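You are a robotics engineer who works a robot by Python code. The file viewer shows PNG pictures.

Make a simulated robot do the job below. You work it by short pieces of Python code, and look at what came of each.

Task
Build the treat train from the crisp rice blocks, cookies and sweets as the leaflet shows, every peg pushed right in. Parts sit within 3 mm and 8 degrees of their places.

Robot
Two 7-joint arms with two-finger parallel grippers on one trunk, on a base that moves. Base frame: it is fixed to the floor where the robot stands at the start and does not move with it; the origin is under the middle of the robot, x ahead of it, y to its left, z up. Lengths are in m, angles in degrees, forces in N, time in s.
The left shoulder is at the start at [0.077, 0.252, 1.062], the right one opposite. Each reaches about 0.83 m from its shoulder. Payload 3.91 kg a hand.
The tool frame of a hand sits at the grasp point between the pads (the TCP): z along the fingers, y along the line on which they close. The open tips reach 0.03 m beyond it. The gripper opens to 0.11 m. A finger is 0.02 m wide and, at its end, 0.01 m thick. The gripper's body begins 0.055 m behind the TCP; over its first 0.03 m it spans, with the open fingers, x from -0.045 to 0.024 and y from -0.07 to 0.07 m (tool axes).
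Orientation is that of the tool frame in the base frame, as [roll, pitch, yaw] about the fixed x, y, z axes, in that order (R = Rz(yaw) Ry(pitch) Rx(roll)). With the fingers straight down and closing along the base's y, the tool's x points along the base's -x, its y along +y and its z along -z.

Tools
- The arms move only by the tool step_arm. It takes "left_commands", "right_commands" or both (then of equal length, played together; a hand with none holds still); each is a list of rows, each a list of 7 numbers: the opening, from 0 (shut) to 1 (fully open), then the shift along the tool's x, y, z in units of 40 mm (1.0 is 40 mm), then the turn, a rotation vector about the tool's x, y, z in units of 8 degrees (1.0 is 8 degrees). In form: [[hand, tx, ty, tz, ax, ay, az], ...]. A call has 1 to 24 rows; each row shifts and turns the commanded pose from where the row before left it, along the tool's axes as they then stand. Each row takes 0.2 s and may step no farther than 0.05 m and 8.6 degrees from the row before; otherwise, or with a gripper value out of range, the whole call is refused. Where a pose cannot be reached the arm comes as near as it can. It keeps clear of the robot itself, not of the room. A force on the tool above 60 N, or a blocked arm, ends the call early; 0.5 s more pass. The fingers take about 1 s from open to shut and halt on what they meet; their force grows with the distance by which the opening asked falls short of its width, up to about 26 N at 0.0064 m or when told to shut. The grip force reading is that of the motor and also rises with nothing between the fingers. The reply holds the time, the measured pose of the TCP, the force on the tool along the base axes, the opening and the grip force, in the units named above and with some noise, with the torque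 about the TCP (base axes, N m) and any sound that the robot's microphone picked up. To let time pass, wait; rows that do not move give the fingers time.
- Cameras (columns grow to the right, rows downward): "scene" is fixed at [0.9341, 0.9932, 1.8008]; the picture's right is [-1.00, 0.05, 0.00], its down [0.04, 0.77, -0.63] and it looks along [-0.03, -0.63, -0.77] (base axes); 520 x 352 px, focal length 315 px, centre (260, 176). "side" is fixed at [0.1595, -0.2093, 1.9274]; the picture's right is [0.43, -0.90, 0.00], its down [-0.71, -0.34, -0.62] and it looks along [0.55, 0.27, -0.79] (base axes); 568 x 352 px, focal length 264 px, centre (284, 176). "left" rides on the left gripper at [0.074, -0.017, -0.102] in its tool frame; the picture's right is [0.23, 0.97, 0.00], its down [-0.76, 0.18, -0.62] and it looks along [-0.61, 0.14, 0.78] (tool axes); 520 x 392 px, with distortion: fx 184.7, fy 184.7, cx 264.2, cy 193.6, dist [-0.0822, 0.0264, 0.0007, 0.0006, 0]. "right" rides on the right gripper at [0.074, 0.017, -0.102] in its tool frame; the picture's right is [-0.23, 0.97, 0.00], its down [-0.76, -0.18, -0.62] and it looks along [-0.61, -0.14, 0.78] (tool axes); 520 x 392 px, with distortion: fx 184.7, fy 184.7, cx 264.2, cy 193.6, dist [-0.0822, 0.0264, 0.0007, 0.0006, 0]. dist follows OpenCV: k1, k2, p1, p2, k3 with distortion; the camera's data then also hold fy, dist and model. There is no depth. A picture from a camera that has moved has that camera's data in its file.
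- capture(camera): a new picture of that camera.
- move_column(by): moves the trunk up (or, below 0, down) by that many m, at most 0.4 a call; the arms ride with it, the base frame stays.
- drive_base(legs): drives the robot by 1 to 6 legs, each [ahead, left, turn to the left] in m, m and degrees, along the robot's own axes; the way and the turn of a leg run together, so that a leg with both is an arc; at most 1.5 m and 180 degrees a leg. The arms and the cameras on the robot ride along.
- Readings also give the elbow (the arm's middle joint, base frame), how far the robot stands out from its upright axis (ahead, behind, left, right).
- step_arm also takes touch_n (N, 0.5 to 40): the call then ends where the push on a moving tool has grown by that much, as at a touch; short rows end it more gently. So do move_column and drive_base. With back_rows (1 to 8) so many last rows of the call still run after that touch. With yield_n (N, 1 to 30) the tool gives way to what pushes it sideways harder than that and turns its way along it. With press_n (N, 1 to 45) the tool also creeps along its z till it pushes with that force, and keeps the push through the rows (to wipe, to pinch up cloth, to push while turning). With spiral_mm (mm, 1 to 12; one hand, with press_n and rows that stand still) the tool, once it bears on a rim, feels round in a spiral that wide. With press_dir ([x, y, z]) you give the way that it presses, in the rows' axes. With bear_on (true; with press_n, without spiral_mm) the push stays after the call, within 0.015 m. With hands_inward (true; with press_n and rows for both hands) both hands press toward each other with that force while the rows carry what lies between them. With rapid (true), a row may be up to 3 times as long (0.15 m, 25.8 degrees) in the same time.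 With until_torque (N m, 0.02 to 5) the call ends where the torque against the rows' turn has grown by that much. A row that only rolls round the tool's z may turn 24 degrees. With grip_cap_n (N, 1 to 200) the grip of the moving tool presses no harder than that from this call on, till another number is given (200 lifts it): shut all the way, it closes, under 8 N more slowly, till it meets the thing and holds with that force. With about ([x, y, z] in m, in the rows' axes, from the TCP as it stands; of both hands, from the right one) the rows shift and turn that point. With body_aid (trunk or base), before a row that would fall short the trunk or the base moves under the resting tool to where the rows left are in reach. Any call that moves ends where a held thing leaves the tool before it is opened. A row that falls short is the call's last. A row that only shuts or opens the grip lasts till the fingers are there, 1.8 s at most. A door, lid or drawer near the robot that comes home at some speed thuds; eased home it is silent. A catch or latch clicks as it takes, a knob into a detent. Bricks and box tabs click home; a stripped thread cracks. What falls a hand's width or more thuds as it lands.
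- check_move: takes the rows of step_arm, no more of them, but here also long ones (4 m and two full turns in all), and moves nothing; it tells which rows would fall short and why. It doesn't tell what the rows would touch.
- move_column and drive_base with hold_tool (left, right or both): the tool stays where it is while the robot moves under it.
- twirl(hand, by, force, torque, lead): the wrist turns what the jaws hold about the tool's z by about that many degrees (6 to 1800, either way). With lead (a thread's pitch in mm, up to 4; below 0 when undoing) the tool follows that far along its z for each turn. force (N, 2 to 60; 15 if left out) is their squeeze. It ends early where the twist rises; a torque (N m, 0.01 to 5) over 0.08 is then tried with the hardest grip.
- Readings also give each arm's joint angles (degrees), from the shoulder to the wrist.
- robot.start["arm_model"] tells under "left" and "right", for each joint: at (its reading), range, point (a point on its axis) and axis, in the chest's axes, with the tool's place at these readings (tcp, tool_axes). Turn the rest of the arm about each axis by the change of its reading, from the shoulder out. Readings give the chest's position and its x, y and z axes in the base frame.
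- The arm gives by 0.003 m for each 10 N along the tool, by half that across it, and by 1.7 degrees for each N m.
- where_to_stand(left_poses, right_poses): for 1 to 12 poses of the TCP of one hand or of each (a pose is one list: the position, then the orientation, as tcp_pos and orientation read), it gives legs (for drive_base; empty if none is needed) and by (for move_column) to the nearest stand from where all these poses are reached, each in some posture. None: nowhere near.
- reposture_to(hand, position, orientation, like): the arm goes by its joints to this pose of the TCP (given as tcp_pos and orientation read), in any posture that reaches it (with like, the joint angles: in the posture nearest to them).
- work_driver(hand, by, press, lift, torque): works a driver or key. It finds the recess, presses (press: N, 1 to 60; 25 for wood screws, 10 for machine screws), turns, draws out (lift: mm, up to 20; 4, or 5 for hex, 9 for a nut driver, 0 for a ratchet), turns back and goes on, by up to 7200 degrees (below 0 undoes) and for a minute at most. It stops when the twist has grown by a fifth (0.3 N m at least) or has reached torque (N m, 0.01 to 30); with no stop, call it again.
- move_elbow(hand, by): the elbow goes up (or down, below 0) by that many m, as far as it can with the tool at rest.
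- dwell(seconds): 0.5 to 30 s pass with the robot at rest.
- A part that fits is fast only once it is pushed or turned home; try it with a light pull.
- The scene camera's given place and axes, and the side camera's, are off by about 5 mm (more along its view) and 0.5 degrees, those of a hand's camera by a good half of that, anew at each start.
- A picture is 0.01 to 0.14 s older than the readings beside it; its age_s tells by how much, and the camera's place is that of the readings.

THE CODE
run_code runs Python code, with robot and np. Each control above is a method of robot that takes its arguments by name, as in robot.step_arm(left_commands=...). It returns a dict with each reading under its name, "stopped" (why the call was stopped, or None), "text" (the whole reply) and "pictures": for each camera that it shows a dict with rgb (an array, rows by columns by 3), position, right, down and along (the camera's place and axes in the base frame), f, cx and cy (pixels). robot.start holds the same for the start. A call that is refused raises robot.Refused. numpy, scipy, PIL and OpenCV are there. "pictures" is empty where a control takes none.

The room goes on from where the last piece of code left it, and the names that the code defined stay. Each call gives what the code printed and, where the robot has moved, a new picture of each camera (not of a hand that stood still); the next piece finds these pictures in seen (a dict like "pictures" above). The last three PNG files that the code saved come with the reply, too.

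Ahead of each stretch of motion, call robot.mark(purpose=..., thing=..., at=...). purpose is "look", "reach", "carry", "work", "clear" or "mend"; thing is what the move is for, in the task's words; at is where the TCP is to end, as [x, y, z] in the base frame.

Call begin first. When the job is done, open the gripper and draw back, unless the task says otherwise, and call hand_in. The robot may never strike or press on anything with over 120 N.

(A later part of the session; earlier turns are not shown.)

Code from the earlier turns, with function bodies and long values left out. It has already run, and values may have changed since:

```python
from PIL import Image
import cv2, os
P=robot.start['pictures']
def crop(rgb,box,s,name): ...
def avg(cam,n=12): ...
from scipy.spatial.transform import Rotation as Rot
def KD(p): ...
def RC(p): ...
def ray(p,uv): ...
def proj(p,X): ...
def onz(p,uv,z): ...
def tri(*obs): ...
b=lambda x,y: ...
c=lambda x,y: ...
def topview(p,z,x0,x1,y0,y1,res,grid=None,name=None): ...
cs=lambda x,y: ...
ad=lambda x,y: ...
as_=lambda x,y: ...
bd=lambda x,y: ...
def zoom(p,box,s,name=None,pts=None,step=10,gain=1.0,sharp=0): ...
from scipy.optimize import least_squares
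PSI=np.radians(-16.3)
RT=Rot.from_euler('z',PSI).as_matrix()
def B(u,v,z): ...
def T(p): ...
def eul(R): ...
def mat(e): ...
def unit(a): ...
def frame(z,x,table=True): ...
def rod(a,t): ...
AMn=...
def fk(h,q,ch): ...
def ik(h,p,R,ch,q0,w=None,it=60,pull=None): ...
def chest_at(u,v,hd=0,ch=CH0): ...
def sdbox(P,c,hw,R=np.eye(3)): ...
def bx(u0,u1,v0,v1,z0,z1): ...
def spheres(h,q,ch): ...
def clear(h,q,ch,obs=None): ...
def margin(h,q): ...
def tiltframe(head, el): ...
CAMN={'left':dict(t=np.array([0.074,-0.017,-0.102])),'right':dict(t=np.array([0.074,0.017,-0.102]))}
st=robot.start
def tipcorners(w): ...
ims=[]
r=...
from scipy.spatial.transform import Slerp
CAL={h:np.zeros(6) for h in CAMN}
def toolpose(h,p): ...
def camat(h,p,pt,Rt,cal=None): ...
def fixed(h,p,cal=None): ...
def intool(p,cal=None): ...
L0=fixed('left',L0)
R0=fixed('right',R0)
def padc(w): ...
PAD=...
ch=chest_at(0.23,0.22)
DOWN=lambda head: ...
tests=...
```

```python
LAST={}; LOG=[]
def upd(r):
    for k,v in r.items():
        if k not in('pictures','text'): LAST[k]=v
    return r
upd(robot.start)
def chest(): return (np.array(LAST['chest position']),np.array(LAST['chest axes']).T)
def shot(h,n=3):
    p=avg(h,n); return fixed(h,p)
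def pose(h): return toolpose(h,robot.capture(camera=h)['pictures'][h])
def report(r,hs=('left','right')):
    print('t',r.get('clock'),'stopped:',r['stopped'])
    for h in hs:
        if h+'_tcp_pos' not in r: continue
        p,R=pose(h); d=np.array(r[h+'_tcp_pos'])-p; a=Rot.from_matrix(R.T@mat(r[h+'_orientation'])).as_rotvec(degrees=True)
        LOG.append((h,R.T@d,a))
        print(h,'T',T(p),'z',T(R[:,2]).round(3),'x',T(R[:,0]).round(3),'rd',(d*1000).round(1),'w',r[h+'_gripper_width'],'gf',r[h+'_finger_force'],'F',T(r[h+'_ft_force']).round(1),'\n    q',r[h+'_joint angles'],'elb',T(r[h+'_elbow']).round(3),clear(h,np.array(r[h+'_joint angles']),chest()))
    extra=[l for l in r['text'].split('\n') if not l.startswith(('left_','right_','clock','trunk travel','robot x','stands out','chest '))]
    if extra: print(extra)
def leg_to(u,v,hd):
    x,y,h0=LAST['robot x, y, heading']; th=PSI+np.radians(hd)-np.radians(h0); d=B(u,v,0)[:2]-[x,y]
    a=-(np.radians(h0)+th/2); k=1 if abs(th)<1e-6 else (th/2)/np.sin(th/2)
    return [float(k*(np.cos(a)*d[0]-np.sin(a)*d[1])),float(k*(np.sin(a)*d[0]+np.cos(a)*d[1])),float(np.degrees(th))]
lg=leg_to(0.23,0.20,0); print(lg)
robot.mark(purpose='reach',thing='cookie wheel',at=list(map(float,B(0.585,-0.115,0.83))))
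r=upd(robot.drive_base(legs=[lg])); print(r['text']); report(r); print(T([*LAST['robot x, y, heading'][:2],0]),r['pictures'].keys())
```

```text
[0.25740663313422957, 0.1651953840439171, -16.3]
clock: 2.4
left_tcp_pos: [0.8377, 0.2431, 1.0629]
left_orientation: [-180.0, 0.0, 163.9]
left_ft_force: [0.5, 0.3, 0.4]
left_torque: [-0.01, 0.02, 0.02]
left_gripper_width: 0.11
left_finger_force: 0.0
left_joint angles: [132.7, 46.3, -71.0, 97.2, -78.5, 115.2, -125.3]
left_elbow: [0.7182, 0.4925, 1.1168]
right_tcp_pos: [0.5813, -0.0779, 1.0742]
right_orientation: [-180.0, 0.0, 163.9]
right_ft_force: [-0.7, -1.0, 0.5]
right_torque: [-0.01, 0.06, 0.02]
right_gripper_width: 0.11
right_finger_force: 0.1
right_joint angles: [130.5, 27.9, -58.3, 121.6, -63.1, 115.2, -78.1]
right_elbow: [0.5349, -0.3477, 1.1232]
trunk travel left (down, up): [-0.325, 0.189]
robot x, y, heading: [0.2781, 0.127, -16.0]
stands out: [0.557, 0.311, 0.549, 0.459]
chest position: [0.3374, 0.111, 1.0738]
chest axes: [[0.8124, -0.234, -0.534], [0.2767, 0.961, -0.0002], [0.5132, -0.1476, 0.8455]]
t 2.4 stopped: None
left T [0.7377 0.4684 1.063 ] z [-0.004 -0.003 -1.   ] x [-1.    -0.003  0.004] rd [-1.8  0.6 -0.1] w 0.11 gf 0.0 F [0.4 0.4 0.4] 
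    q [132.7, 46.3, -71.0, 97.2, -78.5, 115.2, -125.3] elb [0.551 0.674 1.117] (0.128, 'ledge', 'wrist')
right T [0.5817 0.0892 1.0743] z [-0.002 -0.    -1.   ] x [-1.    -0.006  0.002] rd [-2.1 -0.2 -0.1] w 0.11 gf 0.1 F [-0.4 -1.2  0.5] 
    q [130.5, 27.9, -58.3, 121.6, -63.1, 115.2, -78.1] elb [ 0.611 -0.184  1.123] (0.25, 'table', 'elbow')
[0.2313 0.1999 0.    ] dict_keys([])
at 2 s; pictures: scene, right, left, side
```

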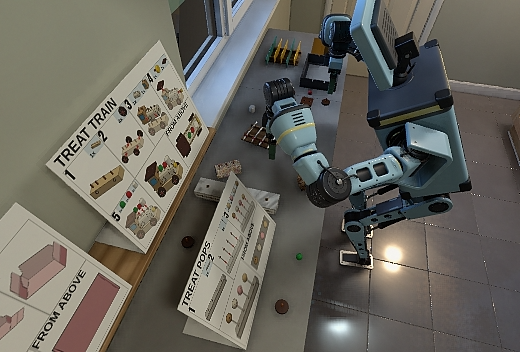

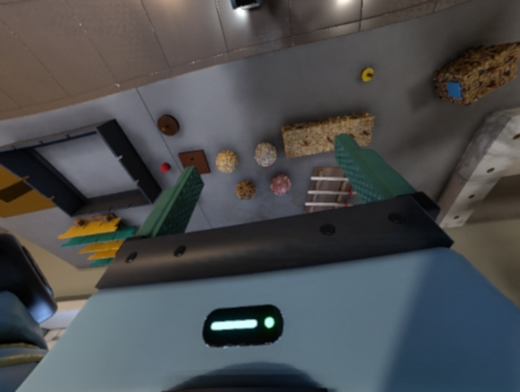

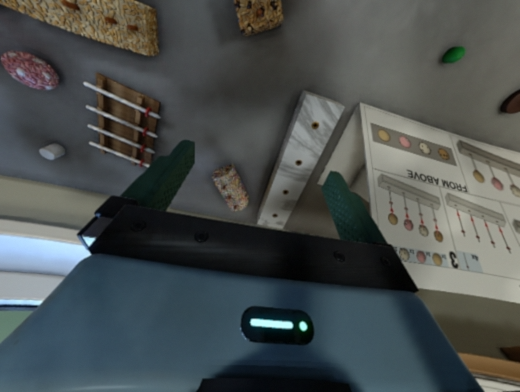

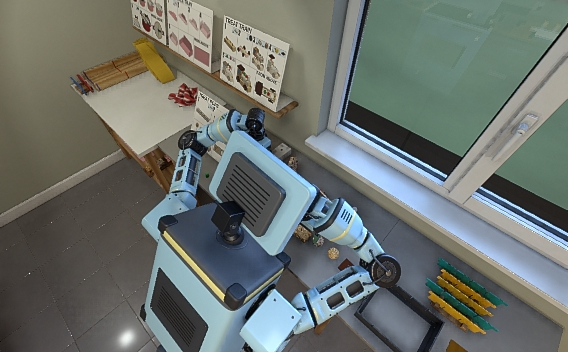

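```python
L0=fixed('left',L0);R0=fixed('right',R0)
R1=shot('right',6);L1=shot('left',6)
print(seen['right']['position'],robot.capture(camera='right')['pictures']['right']['position'])
zoom(R1,(150,105,240,185),14,'a.png',gain=1.4,sharp=1)
zoom(R1,(270,55,390,165),11,'b.png',gain=1.2,sharp=1)
zoom(L1,(195,80,375,240),7,'c.png',gain=1.4,sharp=1)
```

```text
[ 0.5171 -0.041   1.1765] [ 0.5171 -0.041   1.1765]
at 2 s; pictures: a.png, b.png, c.png
```

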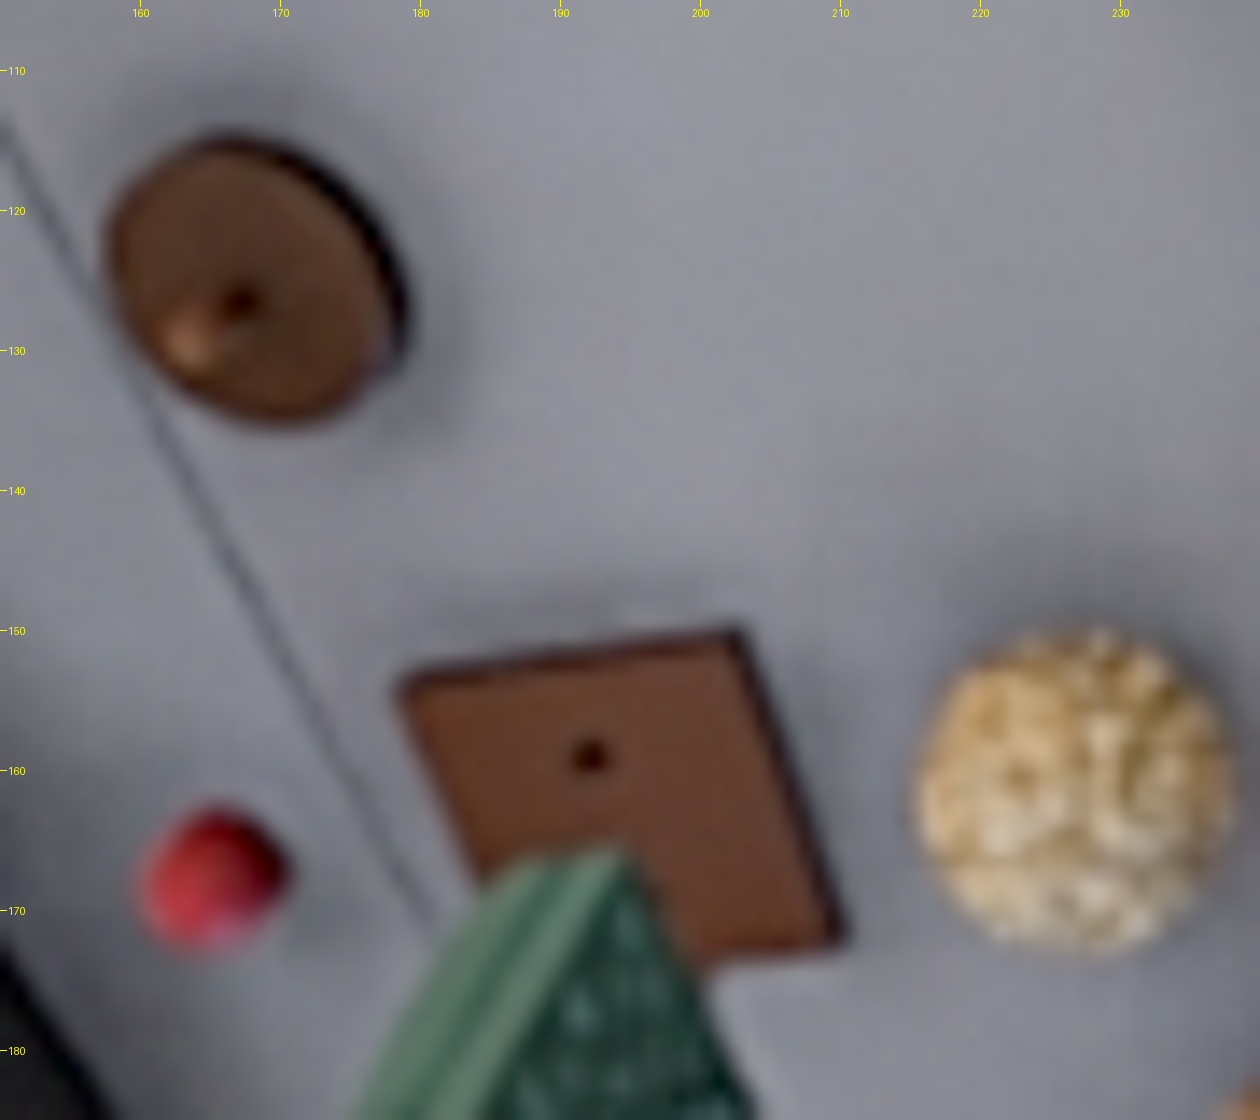

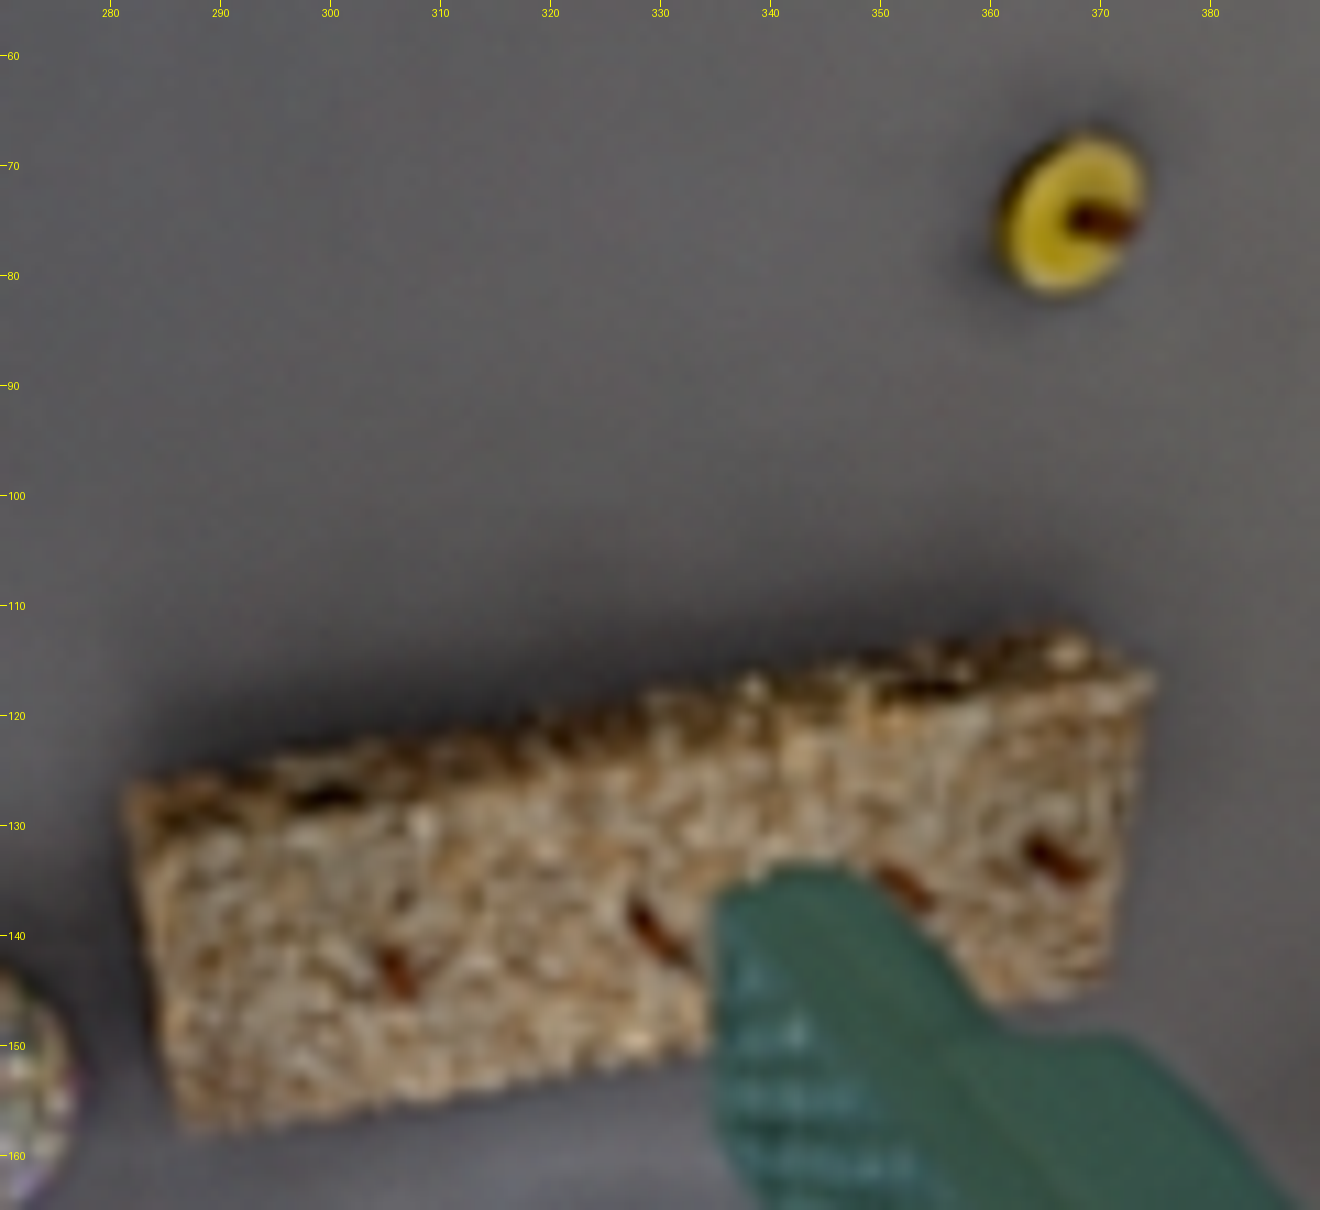

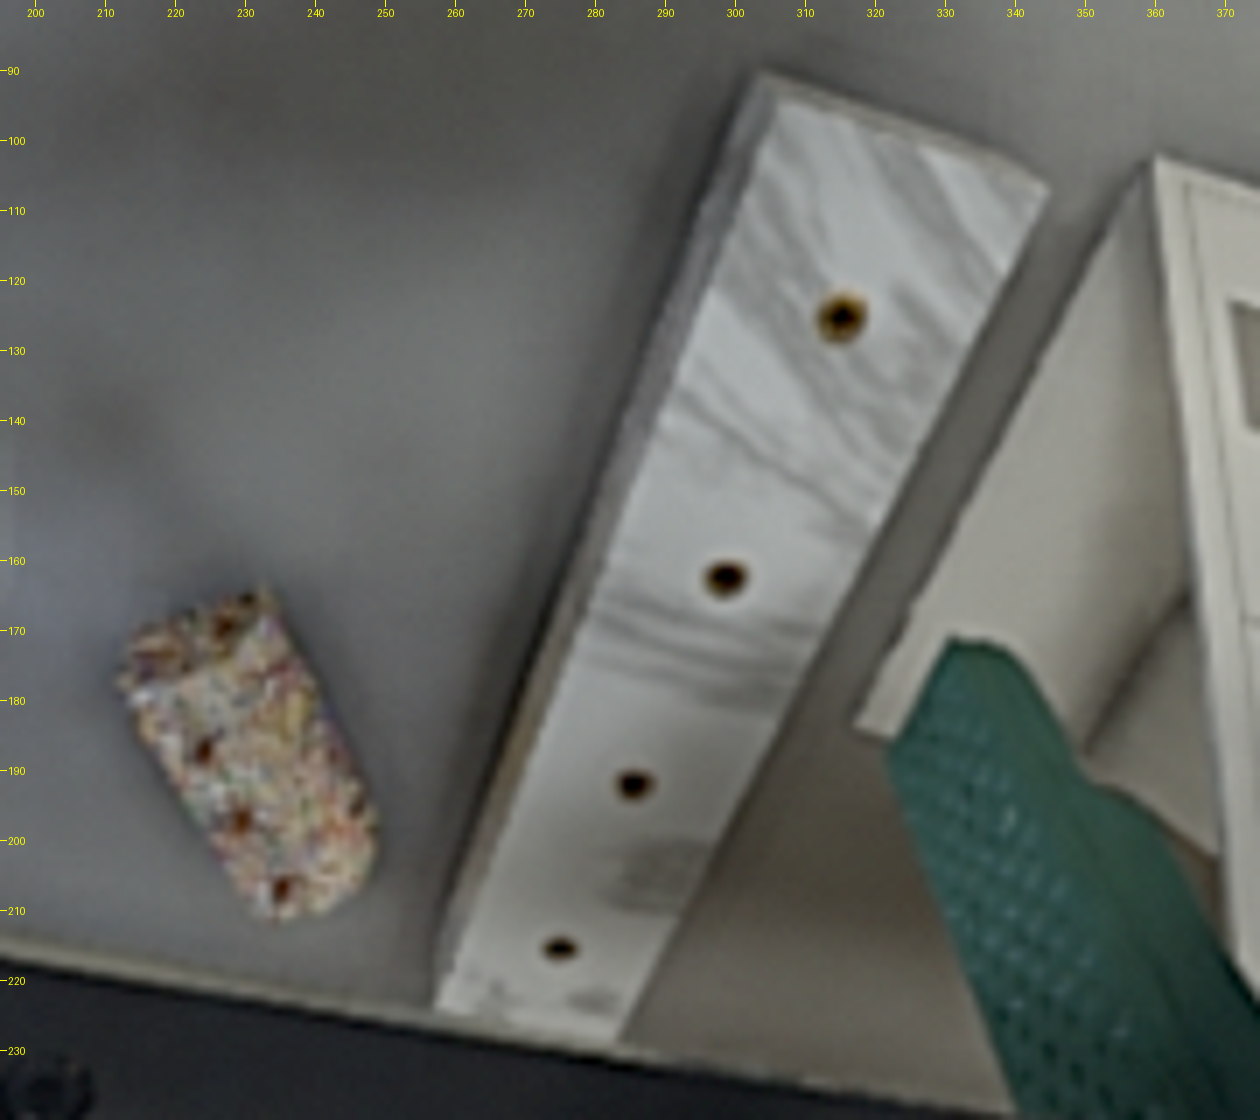

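```python
def TT(*obs): X,e=tri(*obs); return T(X),e
print('pegbase',TT((R0,(219.6,191.0)),(R1,(167.3,126.3))),'tip',TT((R0,(218.3,195.6)),(R1,(163.5,129.5))))
print('roofhole',TT((R0,(228.2,213.8)),(R1,(192.1,158.9))),'red',TT((R0,(202.3,213.7)),(R1,(165.2,167.6))))
print('roof corner bottom',TT((R0,(239.1,208.2)),(R1,(203.3,149.4))))
print('ch hole front',TT((L0,(106.5,149.2)),(R1,(299.8,127.4))),'peg4 base',TT((L0,(107.0,163.3)),(R1,(305.5,141.8))),'peg3 base',TT((L0,(128.3,172.0)),(R1,(327.8,137.7))))
print('corner top far',TT((L0,(86.6,164.9)),(R1,(286,158.2))),'top near',TT((L0,(85,143.5)),(R1,(281.3,129))),'bottom near',TT((L0,(98,137.2)),(R1,(281.5,126))))
def path(h,wps,start=None,vmax=0.04,wmax=7.5,ease=True,n=None):
    """wps: list of (p,R,open); smooth curve through them, as absolute poses per row"""
    p0,R0_=start[:2] if start is not None else pose(h)
    ps=[np.array(p0)]+[np.array(w[0]) for w in wps]; Rs=[R0_]+[w[1] for w in wps]
    seg=[max(np.linalg.norm(ps[i+1]-ps[i])/vmax,np.degrees(Rot.from_matrix(Rs[i].T@Rs[i+1]).magnitude())/wmax,0.3) for i in range(len(wps))]
    s=np.r_[0,np.cumsum(seg)]
    from scipy.interpolate import PchipInterpolator
    cp=PchipInterpolator(s,np.array(ps)@RT); sl=Slerp(s,Rot.from_matrix(Rs))
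    N=n or max(int(np.ceil(s[-1]*(1.15 if ease else 1))),2)
    while True:
        t=np.linspace(0,1,N+1)
        if ease:
            vel=np.minimum(1,np.minimum(np.arange(N)+0.7,N-np.arange(N)-0.3)/2.2); t=np.r_[0,np.cumsum(vel)]/vel.sum()
        tt=np.clip(t*s[-1],0,s[-1]); PP=cp(tt)@RT.T; RR=sl(tt)
        if np.linalg.norm(np.diff(PP,axis=0),axis=1).max()<0.0485 and np.degrees((RR[:-1].inv()*RR[1:]).magnitude()).max()<8.4: break
        N+=1
    idx=np.clip(np.searchsorted(s,tt-1e-9)-1,0,len(wps)-1)
    return [(PP[i],RR[i].as_matrix(),wps[idx[i]][2]) for i in range(N+1)]
def torows(ps):
    rows=[]
    for a,b_ in zip(ps[:-1],ps[1:]):
        rows.append([float(np.clip(b_[2]/0.11,0,1))]+list(map(float,a[1].T@(b_[0]-a[0])/0.04))+list(map(float,Rot.from_matrix(a[1].T@b_[1]).as_rotvec(degrees=True)/8)))
    return rows
def plan(**kw):
    o={k:kw.pop(k) for k in('vmax','wmax','ease') if k in kw}
    pl={h:path(h,w,**o) for h,w in kw.items()}
    N=max(len(v) for v in pl.values())-1
    pl={h:(v if len(v)-1==N else path(h,kw[h],n=N,**o)) for h,v in pl.items()}
    return pl
def sim(pl):
    for h,ps in pl.items():
        q=np.array(LAST[h+'_joint angles']); worst=(9,);em=0
        for p,R,w in ps[1:]:
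            q,e=ik(h,p,R,chest(),q); worst=min(worst,clear(h,q,chest())); em=max(em,e)
        print(h,len(ps)-1,'rows; q',q.round(),'err',round(em,4),'elb',T(fk(h,q,chest())[2][3]).round(2),worst)
def check(pl):
    sim(pl); r=robot.check_move(**{h+'_commands':torows(ps)[:24] for h,ps in pl.items()}); print(r['text']); return r
def go(pl,quiet=False,**kw):
    rows={h:torows(ps) for h,ps in pl.items()}; N=len(next(iter(rows.values()))); k=int(np.ceil(N/24)); ed=np.linspace(0,N,k+1).round().astype(int)
    for a,b_ in zip(ed[:-1],ed[1:]):
        r=upd(robot.step_arm(**{h+'_commands':v[a:b_] for h,v in rows.items()},**kw))
        if r['stopped']: break
    if not quiet:
        report(r,list(pl))
        for h,ps in pl.items():
            p,R=pose(h); print('   ',h,'err mm',(T(p-ps[-1][0])*1000).round(1),'deg',T(Rot.from_matrix(R@ps[-1][1].T).as_rotvec(degrees=True)).round(2))
    return r
def mark(purpose,thing,at): robot.mark(purpose=purpose,thing=thing,at=[float(round(a,4)) for a in at])
pl=plan(right=[(B(0.583,-0.113,0.895),DOWN(-90),0.066)])
check(pl)
```

```text
pegbase (array([ 0.5851, -0.1118,  0.8068]), [0.0001, 0.0001]) tip (array([ 0.5852, -0.1116,  0.8251]), [0.0001, 0.0001])
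roofhole (array([ 0.6655, -0.0953,  0.8066]), [0.0002, 0.0002]) red (array([ 0.6722, -0.1701,  0.804 ]), [0.0002, 0.0002])
roof corner bottom (array([ 0.6544, -0.066 ,  0.7942]), [0.0003, 0.0003])
ch hole front (array([0.645 , 0.1464, 0.818 ]), [0.0002, 0.0002]) peg4 base (array([0.6732, 0.1534, 0.8273]), [0.0007, 0.0007]) peg3 base (array([0.6745, 0.1977, 0.8264]), [0.0009, 0.0009])
corner top far (array([0.7023, 0.1102, 0.825 ]), [0.001, 0.001]) top near (array([0.639 , 0.1124, 0.8298]), [0.0034, 0.0034]) bottom near (array([0.644 , 0.1129, 0.7924]), [0.0008, 0.0008])
right 14 rows; q [108.  77. -70. 139. -87.  96. -28.] err 0.0 elb [ 0.41 -0.37  1.05] (0.15, 'table', 'body')
every row is in reach
at 2 s; pictures: scene, side
```

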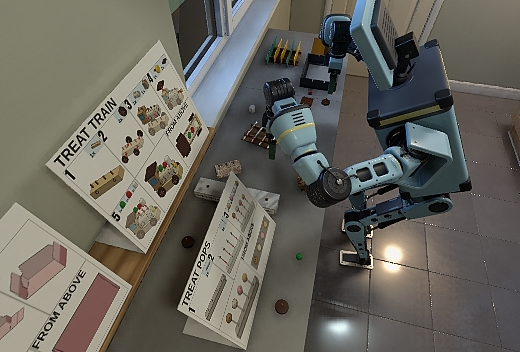

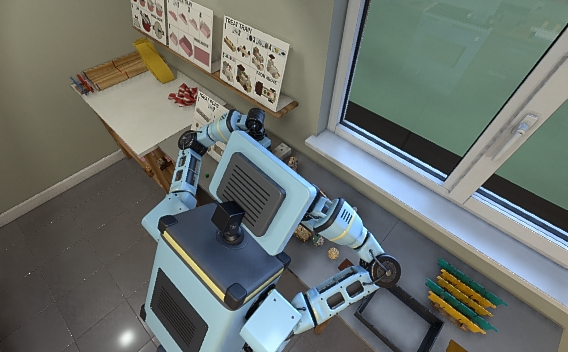

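```python
ZT=0.795
pl=plan(right=[(B(0.585,-0.112,0.885),DOWN(-90),0.066)])
mark('reach','cookie wheel',B(0.585,-0.112,0.827))
r=go(pl)
R2=shot('right',6)
zoom(R2,(190,80,340,220),8,'a.png',gain=1.4,sharp=1,pts=np.vstack([proj(R2,B(0.5851,-0.1118,0.8068)),proj(R2,B(0.5852,-0.1116,0.8251)),proj(intool(R2),padc(LAST['right_gripper_width']))]))
```

```text
t 5.6 stopped: None
right T [ 0.5832 -0.1144  0.8851] z [ 0.     0.006 -1.   ] x [0.001 1.    0.006] rd [-0.5  1.4 -0.4] w 0.0661 gf 0.0 F [-0.8  0.5 -0.5] 
    q [122.6, 77.9, -86.4, 139.3, -87.1, 92.2, -28.1] elb [ 0.413 -0.369  1.058] (0.14, 'table', 'body')
["right joints allow a turn about the tool's z of: [200.0, -140.0]"]
    right err mm [-1.8 -2.4  0.1] deg [ 0.34 -0.03 -0.07]
at 6 s; pictures: scene, right, side, a.png
```

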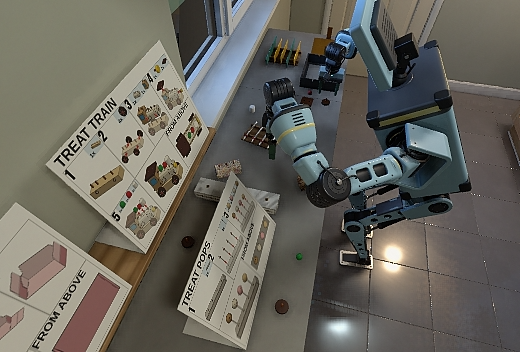

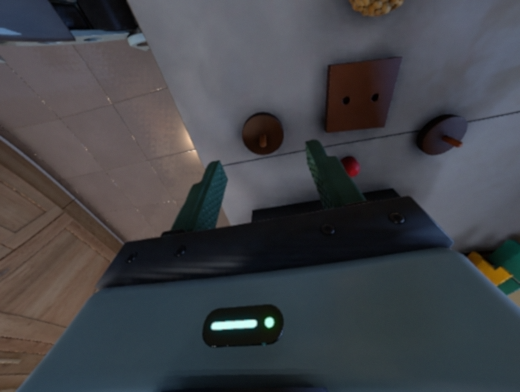

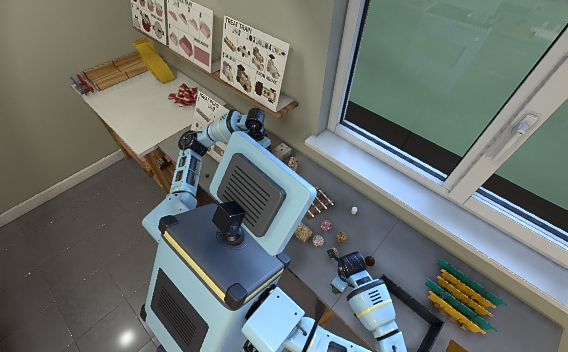

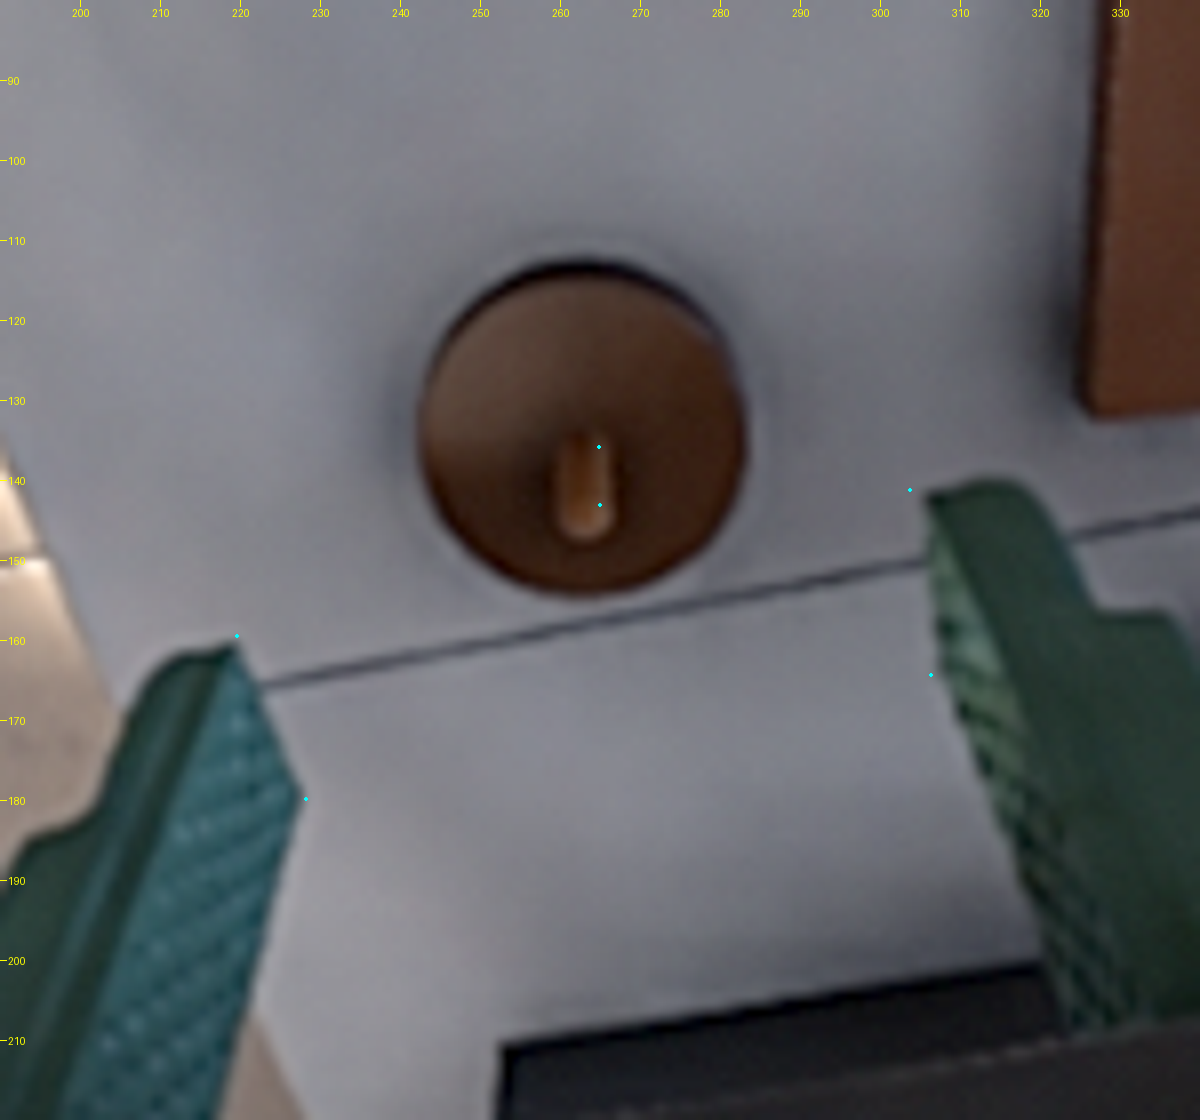

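```python
zoom(R2,(315,45,480,190),7,'a.png',gain=1.5,sharp=1)
def edgefit(p,uvs,nrm,L=3.0,ch=None):
    """refine points along normals to the strongest gradient"""
    g=p['rgb'].astype(np.float32); out=[];ss=np.arange(-L,L+0.01,0.25)
    for uv,n in zip(uvs,nrm):
        xs=(uv[0]+ss*n[0]-0.5).astype(np.float32)[None]; ys=(uv[1]+ss*n[1]-0.5).astype(np.float32)[None]
        pr=cv2.remap(g,xs,ys,cv2.INTER_CUBIC)[0]; d=np.linalg.norm(np.gradient(pr,axis=0),axis=1); i=d.argmax()
        lo,hi=max(i-3,0),min(i+4,len(ss)); w=np.maximum(d[lo:hi]-0.6*d[i],0); s=(w*ss[lo:hi]).sum()/w.sum(); out.append([*(np.array(uv)+s*np.array(n)),d[i]])
    return np.array(out)
def cylsil(p,c,ax,r,th,n=48):
    """silhouette of a disc whose faces are at c and c+ax*th"""
    ax=unit(ax); e1=unit(np.cross(ax,[0.3,0.5,0.81])); e2=np.cross(ax,e1); a=np.linspace(0,2*np.pi,96,endpoint=False)
    ring=r*(np.outer(np.cos(a),e1)+np.outer(np.sin(a),e2)); uv=proj(p,np.vstack([c+ring,c+ring+ax*th]))
    an=np.linspace(0,2*np.pi,n,endpoint=False); N=np.stack([np.cos(an),np.sin(an)],1); i=(N@uv.T).argmax(1); return uv[i],N
def fitdisc(views,c,ax,r,th,free=('x','y'),L=3,keep=None):
    x=dict(x=c[0],y=c[1],z=c[2],r=r,th=th)
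    for it in range(3):
        E=[]
        for p in views:
            uv,N=cylsil(p,np.array([x['x'],x['y'],x['z']]),ax,x['r'],x['th']); E.append((edgefit(p,uv,N,L if it==0 else 2),N))
        def f(v):
            y=dict(x); y.update(dict(zip(free,v))); o=[]
            for p,(e,N) in zip(views,E):
                uv,_=cylsil(p,np.array([y['x'],y['y'],y['z']]),ax,y['r'],y['th']); o.append(((uv-e[:,:2])*N).sum(1))
            return np.concatenate(o)
        s=least_squares(f,[x[k] for k in free],x_scale=1e-3,loss='cauchy',f_scale=0.3,diff_step=None); x.update(dict(zip(free,s.x)))
    return np.array([x['x'],x['y'],x['z']]),x['r'],x['th'],float(np.median(np.abs(s.fun)))
for p in(R0,R1,R2):
    c_,r_,th_,e=fitdisc([p],B(0.584,-0.112,0.796),[0,0,1],0.021,0.008,free=('x','y','r')); print(T(c_),r_,e)
c_,r_,th_,e=fitdisc([R0,R1,R2],B(0.584,-0.112,0.796),[0,0,1],0.021,0.008,free=('x','y','z','r','th')); print(T(c_),r_,th_,e)
PAD['right'].append((0.066,[(219.6,160.4),(227.8,179.3),(305.3,141.5),(307.7,164.5)]))
def f(c):
    o=[(proj(intool(R2,c[:6]),np.array([[x,s*(w/2+c[6]),0.03+(c[8] if w<0.1 else 0)] for s in(-1,1) for x in(0.01+c[7],-0.01-c[7])]))-np.array(uv)).ravel()/0.4 for w,uv in PAD['right']]
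    return np.r_[np.concatenate(o),c[:3]/0.003,c[3:6]/np.radians(0.3),c[6:]/0.002]
s=least_squares(f,np.zeros(9),x_scale=1e-3); print(s.x*1000,s.fun[:16]*0.4)
```

```text
[ 0.5866 -0.1118  0.796 ] 0.020980812868588643 0.09731952196665014
[ 0.5855 -0.1123  0.796 ] 0.020887727347948675 0.1274603102964821
[ 0.583  -0.1124  0.796 ] 0.021166096305907708 0.09009488253750345
[ 0.5834 -0.1108  0.8002] 0.020613316857980932 0.008222626685961033 0.18030096647386398
[-2.6133 -0.163  -0.9401 -1.5219 -1.2094 -1.5762  1.5327 -0.0822 -0.2886] [ 0.1598 -0.231   0.4004  0.0756  0.2636  0.3061  0.2931 -0.1386 -0.3247 -0.2507 -0.1541  0.5447 -0.2723  0.1928 -0.328  -0.4668]
at 6 s; pictures: a.png
```

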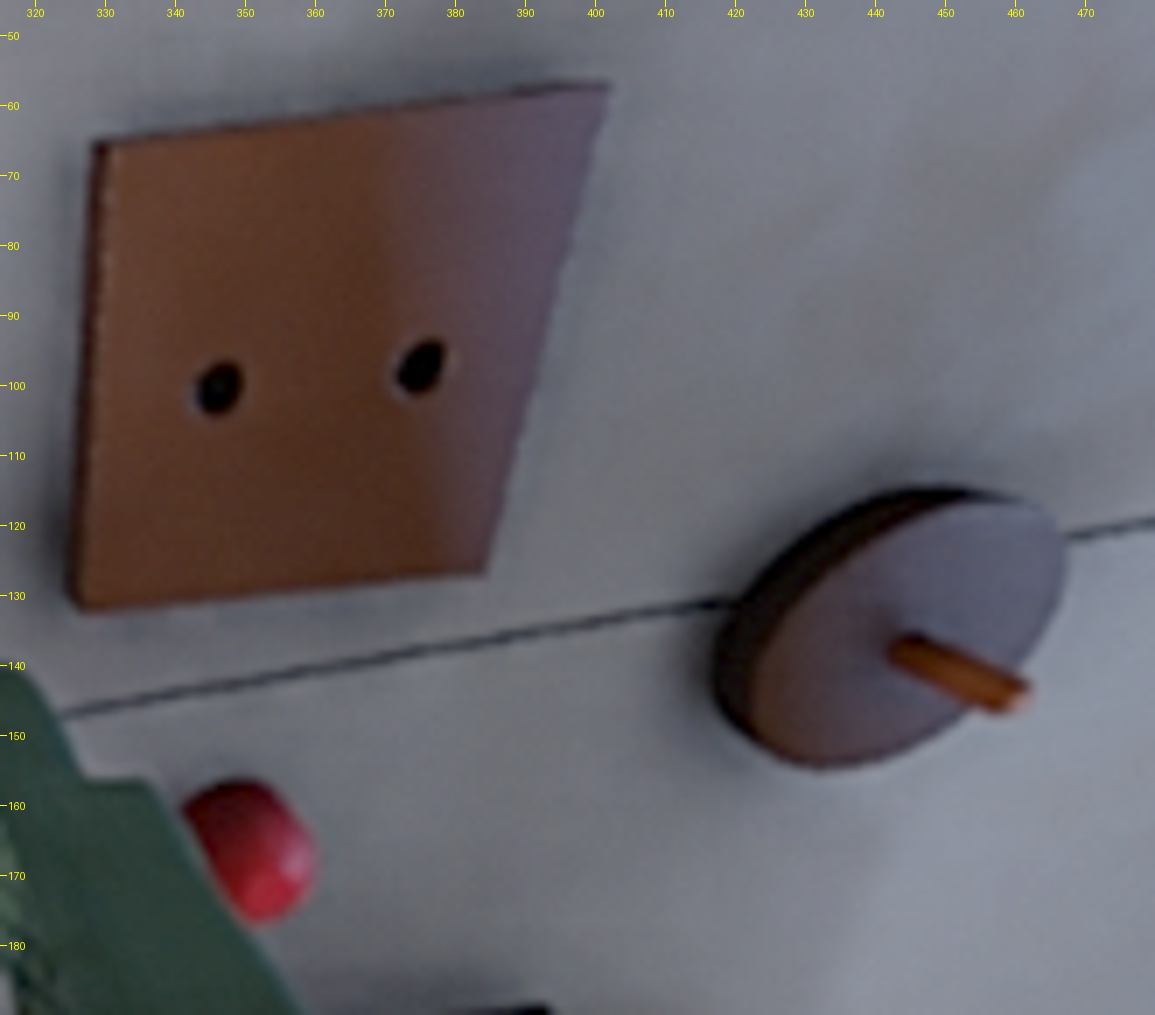

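```python
PADOFF=0.0016
def padc(w): return np.array([[x,s*(w/2+PADOFF),0.03] for s in(-1,1) for x in(0.01,-0.01)])
VIEWS={'R0':R0,'R1':R1,'R2':R2,'L0':L0,'L1':L1}
def topc(p,c):
    c_,_,_,_=fitdisc([p],c,[0,0,1],0.021,0.008,free=('x','y')); return tuple(proj(p,c_+[0,0,0.004]))
PTS={'wB':{k:topc(VIEWS[k],B(0.584,-0.112,0.798)) for k in('R0','R1','R2')},
 'rh1':{'R0':(228.2,213.8),'R1':(192.1,158.9),'R2':(346.3,100.4)},'rh2':{'R0':(227.7,220.3),'R2':(375.2,97.3)},
 'chF':{'L0':(106.5,149.2),'R1':(299.8,127.4)},'p4':{'L0':(107.0,163.3),'R1':(305.5,141.8)}}
def bundle(verbose=True,sp=0.0005,sr=0.05):
    names=list(PTS); vn=sorted({v for o in PTS.values() for v in o}); X0=[tri(*[(fixed(VIEWS[v]['h'],VIEWS[v]),uv) for v,uv in PTS[n].items()])[0] for n in names]
    def f(x,show=False):
        cal={'left':x[:6],'right':x[6:12]}; X=x[12:12+3*len(names)].reshape(-1,3); dv=x[12+3*len(names):].reshape(-1,6); o=[]
        cams={v:camat(VIEWS[v]['h'],VIEWS[v],VIEWS[v]['tp']+dv[i,:3],Rot.from_rotvec(dv[i,3:]).as_matrix()@VIEWS[v]['tR'],cal[VIEWS[v]['h']]) for i,v in enumerate(vn)}
        for n,Xn in zip(names,X):
            e=[(proj(cams[v],Xn)-uv) for v,uv in PTS[n].items()]; o+=[t/0.35 for t in e]
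            if show: print(n,T(Xn),np.abs(e).max().round(2))
        for h,p in(('left',L0),('right',R0)):
            for w,uv in PAD[h]:
                e=(proj(intool(p,cal[h]),padc(w))-np.array(uv)).ravel(); o.append(e/0.5)
                if show: print(h,w,e.round(1))
            o+=[cal[h][:3]/0.003,cal[h][3:]/np.radians(0.35)]
        o+=[dv[:,:3].ravel()/sp,dv[:,3:].ravel()/np.radians(sr)]
        return np.concatenate(o)
    s=least_squares(f,np.r_[CAL['left'],CAL['right'],np.ravel(X0),np.zeros(6*len(vn))],x_scale=1e-3,loss='soft_l1')
    CAL['left'],CAL['right']=s.x[:6],s.x[6:12]
    for h in CAL: print(h,CAL[h][:3]*1000,np.degrees(CAL[h][3:]))
    if verbose: f(s.x,True)
    for v in VIEWS: VIEWS[v].update(fixed(VIEWS[v]['h'],VIEWS[v]))
    return dict(zip(names,s.x[12:12+3*len(names)].reshape(-1,3)))
X=bundle()
for p in(R0,R1,R2):
    c_,r_,th_,e=fitdisc([p],B(0.584,-0.112,0.796),[0,0,1],0.021,0.008,free=('x','y','r')); print(T(c_),r_,e)
c_,r_,th_,e=fitdisc([R0,R1,R2],B(0.584,-0.112,0.796),[0,0,1],0.021,0.008,free=('x','y','z','r','th')); print(T(c_),r_,th_,e)
cA,r_,th_,e=fitdisc([R2],B(0.771,-0.152,c_[2]),[0,0,1],0.021,0.008,free=('x','y','r','th'),L=5); print(T(cA),r_,th_,e)
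```

```text
left [ 2.5703 -0.264  -2.0898] [-0.0266 -0.0646 -0.0278]
right [-2.121  -0.6687 -0.9036] [-0.2418 -0.2169 -0.2024]
wB [ 0.5836 -0.1098  0.8056] 0.17
rh1 [ 0.6648 -0.0937  0.8095] 0.19
rh2 [ 0.6908 -0.0963  0.8099] 0.25
chF [0.6422 0.1471 0.8233] 0.13
p4 [0.6702 0.1542 0.8325] 0.1
left 0.11 [ 0.1 -0.4 -0.1  0.3 -0.1  0.   0.2  0. ]
right 0.11 [ 0.  -0.3  0.4  0.2  0.3  0.3  0.3  0. ]
right 0.066 [-0.3 -0.4 -0.1  0.5 -0.2  0.1 -0.4 -0.5]
[ 0.5876 -0.1113  0.796 ] 0.021146706668288592 0.1113655757592848
[ 0.5851 -0.1129  0.796 ] 0.021068983187731996 0.10618639030045411
[ 0.583  -0.1118  0.796 ] 0.021593515231180704 0.09502094866242553
[ 0.5836 -0.1098  0.8017] 0.02094848130689628 0.007515127576005633 0.1288758096939162
[ 0.7667 -0.1499  0.8017] 0.020564656842724516 0.009922283601199289 0.16711598699129793
at 6 s; pictures: none, as the robot has not moved
```

```python
ZT=0.80
def row(w,h=None,d=(0,0,0),R=None):
    dd=np.zeros(3) if R is None else R.T@np.array(d,float); return [float(np.clip(w/0.11,0,1))]+[float(t) for t in dd/0.04]+[0.,0.,0.]
go(plan(right=[(B(0.5835,-0.110,0.840),DOWN(-90),0.058)]))
R3=shot('right')
p,R=pose('right')
r=upd(robot.step_arm(right_commands=[row(0.058,d=[0,0,-0.002],R=R)]*8,touch_n=3)); report(r,['right'])
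R4=shot('right')
zoom(R4,(190,110,340,220),8,'a.png',gain=1.4,sharp=1,pts=np.vstack([proj(intool(R4),padc(LAST['right_gripper_width'])),cylsil(R4,B(0.5836,-0.1098,0.8017),[0,0,1],0.021,0.008)[0]]))
```

```text
t 6.5 stopped: None
right T [ 0.5824 -0.1092  0.8397] z [ 0.003 -0.003 -1.   ] x [ 0.002  1.    -0.003] rd [0.7 1.3 0.6] w 0.0583 gf 0.0 F [ 0.6 -0.   0.4] 
    q [116.3, 76.5, -89.8, 139.5, -95.6, 87.6, -26.5] elb [ 0.418 -0.365  1.048] (0.095, 'table', 'body')
["right joints allow a turn about the tool's z of: [190.0, -140.0]"]
    right err mm [-1.1  0.8 -0.3] deg [-0.17 -0.14 -0.1 ]
t 8.3 stopped: stopped in row 7 (right hand): the force on the tool changed by as much as was asked; the commanded pose now lies on the row's line, as far along as the tool got
right T [ 0.5851 -0.1091  0.8303] z [ 0.002 -0.005 -1.   ] x [ 0.001  1.    -0.005] rd [-0.2  0.2 -0.7] w 0.0583 gf 0.1 F [ 0.3  0.5 -0.1] 
    q [114.8, 76.4, -90.5, 138.9, -97.4, 86.4, -26.9] elb [ 0.421 -0.369  1.044] (0.085, 'table', 'body')
["right joints allow a turn about the tool's z of: [200.0, -140.0]", "stopped in row 7 (right hand): the force on the tool changed by as much as was asked; the commanded pose now lies on the row's line, as far along as the tool got"]
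at 8 s; pictures: scene, right, side, a.png
```

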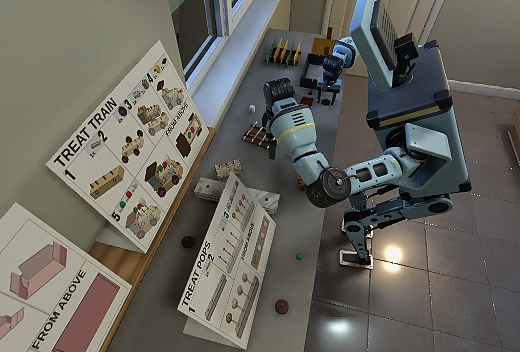

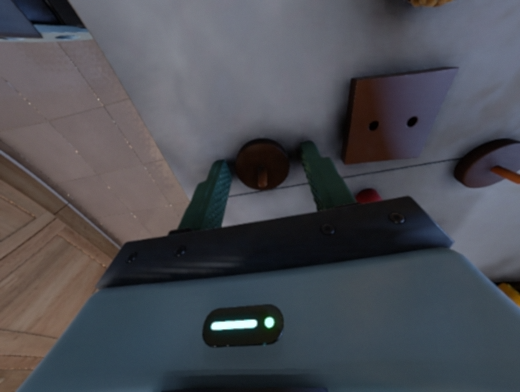

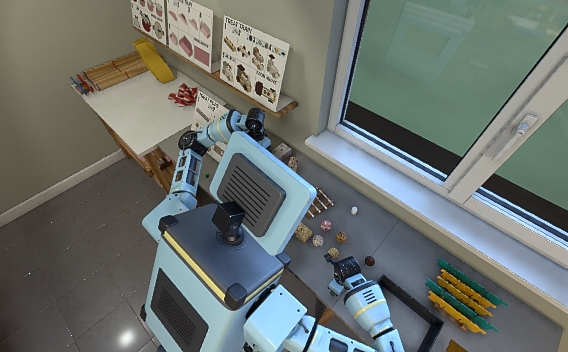

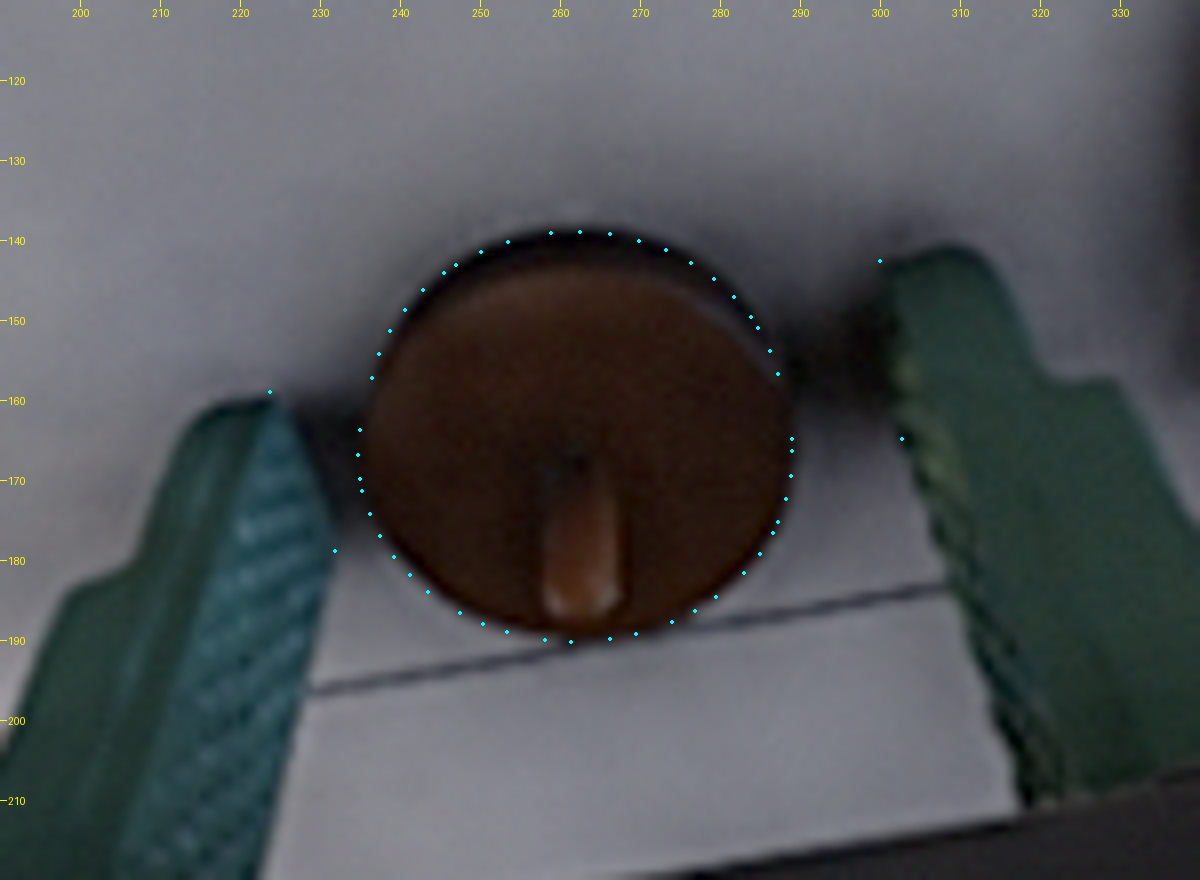

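```python
p,R=pose('right')
r=upd(robot.step_arm(right_commands=[row(0.05,d=B(-0.0012,0,0.0008),R=R),row(0)],grip_cap_n=12)); report(r,['right'])
R5=shot('right',6)
def wheel_in_tool(p,z0=0.0295,x0=0.0,free=('x','z'),th=0.0085):
    c_,r_,th_,e=fitdisc([intool(p)],np.array([x0,0,z0]),[0,0,-1],0.021,th,free=free,L=3); return c_,r_,th_,e
print(wheel_in_tool(R5,free=('x','y')))
HO=B(0.72,0.20,1.0)
RH=frame([0,1,0],[0,0,1]); LH=frame([0,-1,0],[1,0,0])
p,R=pose('right')
pl=plan(right=[(p+[0,0,0.05],R,0),(HO-0.025*RH[:,2],RH,0)],left=[(HO-0.075*LH[:,2],LH,0.06)])
check(pl)
```

```text
t 9.9 stopped: None
right T [ 0.5833 -0.1092  0.8313] z [ 0.003 -0.004 -1.   ] x [ 0.003  1.    -0.004] rd [-0.8  0.4 -0.4] w 0.0402 gf 12.5 F [ 0.4 -0.8 -0.8] 
    q [114.8, 76.6, -90.2, 139.3, -97.3, 86.6, -26.7] elb [ 0.418 -0.369  1.042] (0.086, 'table', 'body')
["right joints allow a turn about the tool's z of: [200.0, -140.0]"]
(array([-0.0001,  0.0004,  0.0295]), 0.021, 0.0085, 0.1440542580178527)
right 28 rows; q [ 98.  45. -70. 110. -29.  30. -74.] err 0.0 elb [ 0.55 -0.27  0.97] (0.089, 'table', 'elbow')
left 28 rows; q [ 127.   53. -106.  110.   17.   35.  -22.] err 0.0 elb [0.53 0.7  1.07] (0.025, 'ledge', 'wrist')
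every row is in reach
at 10 s; pictures: scene, right, side
```

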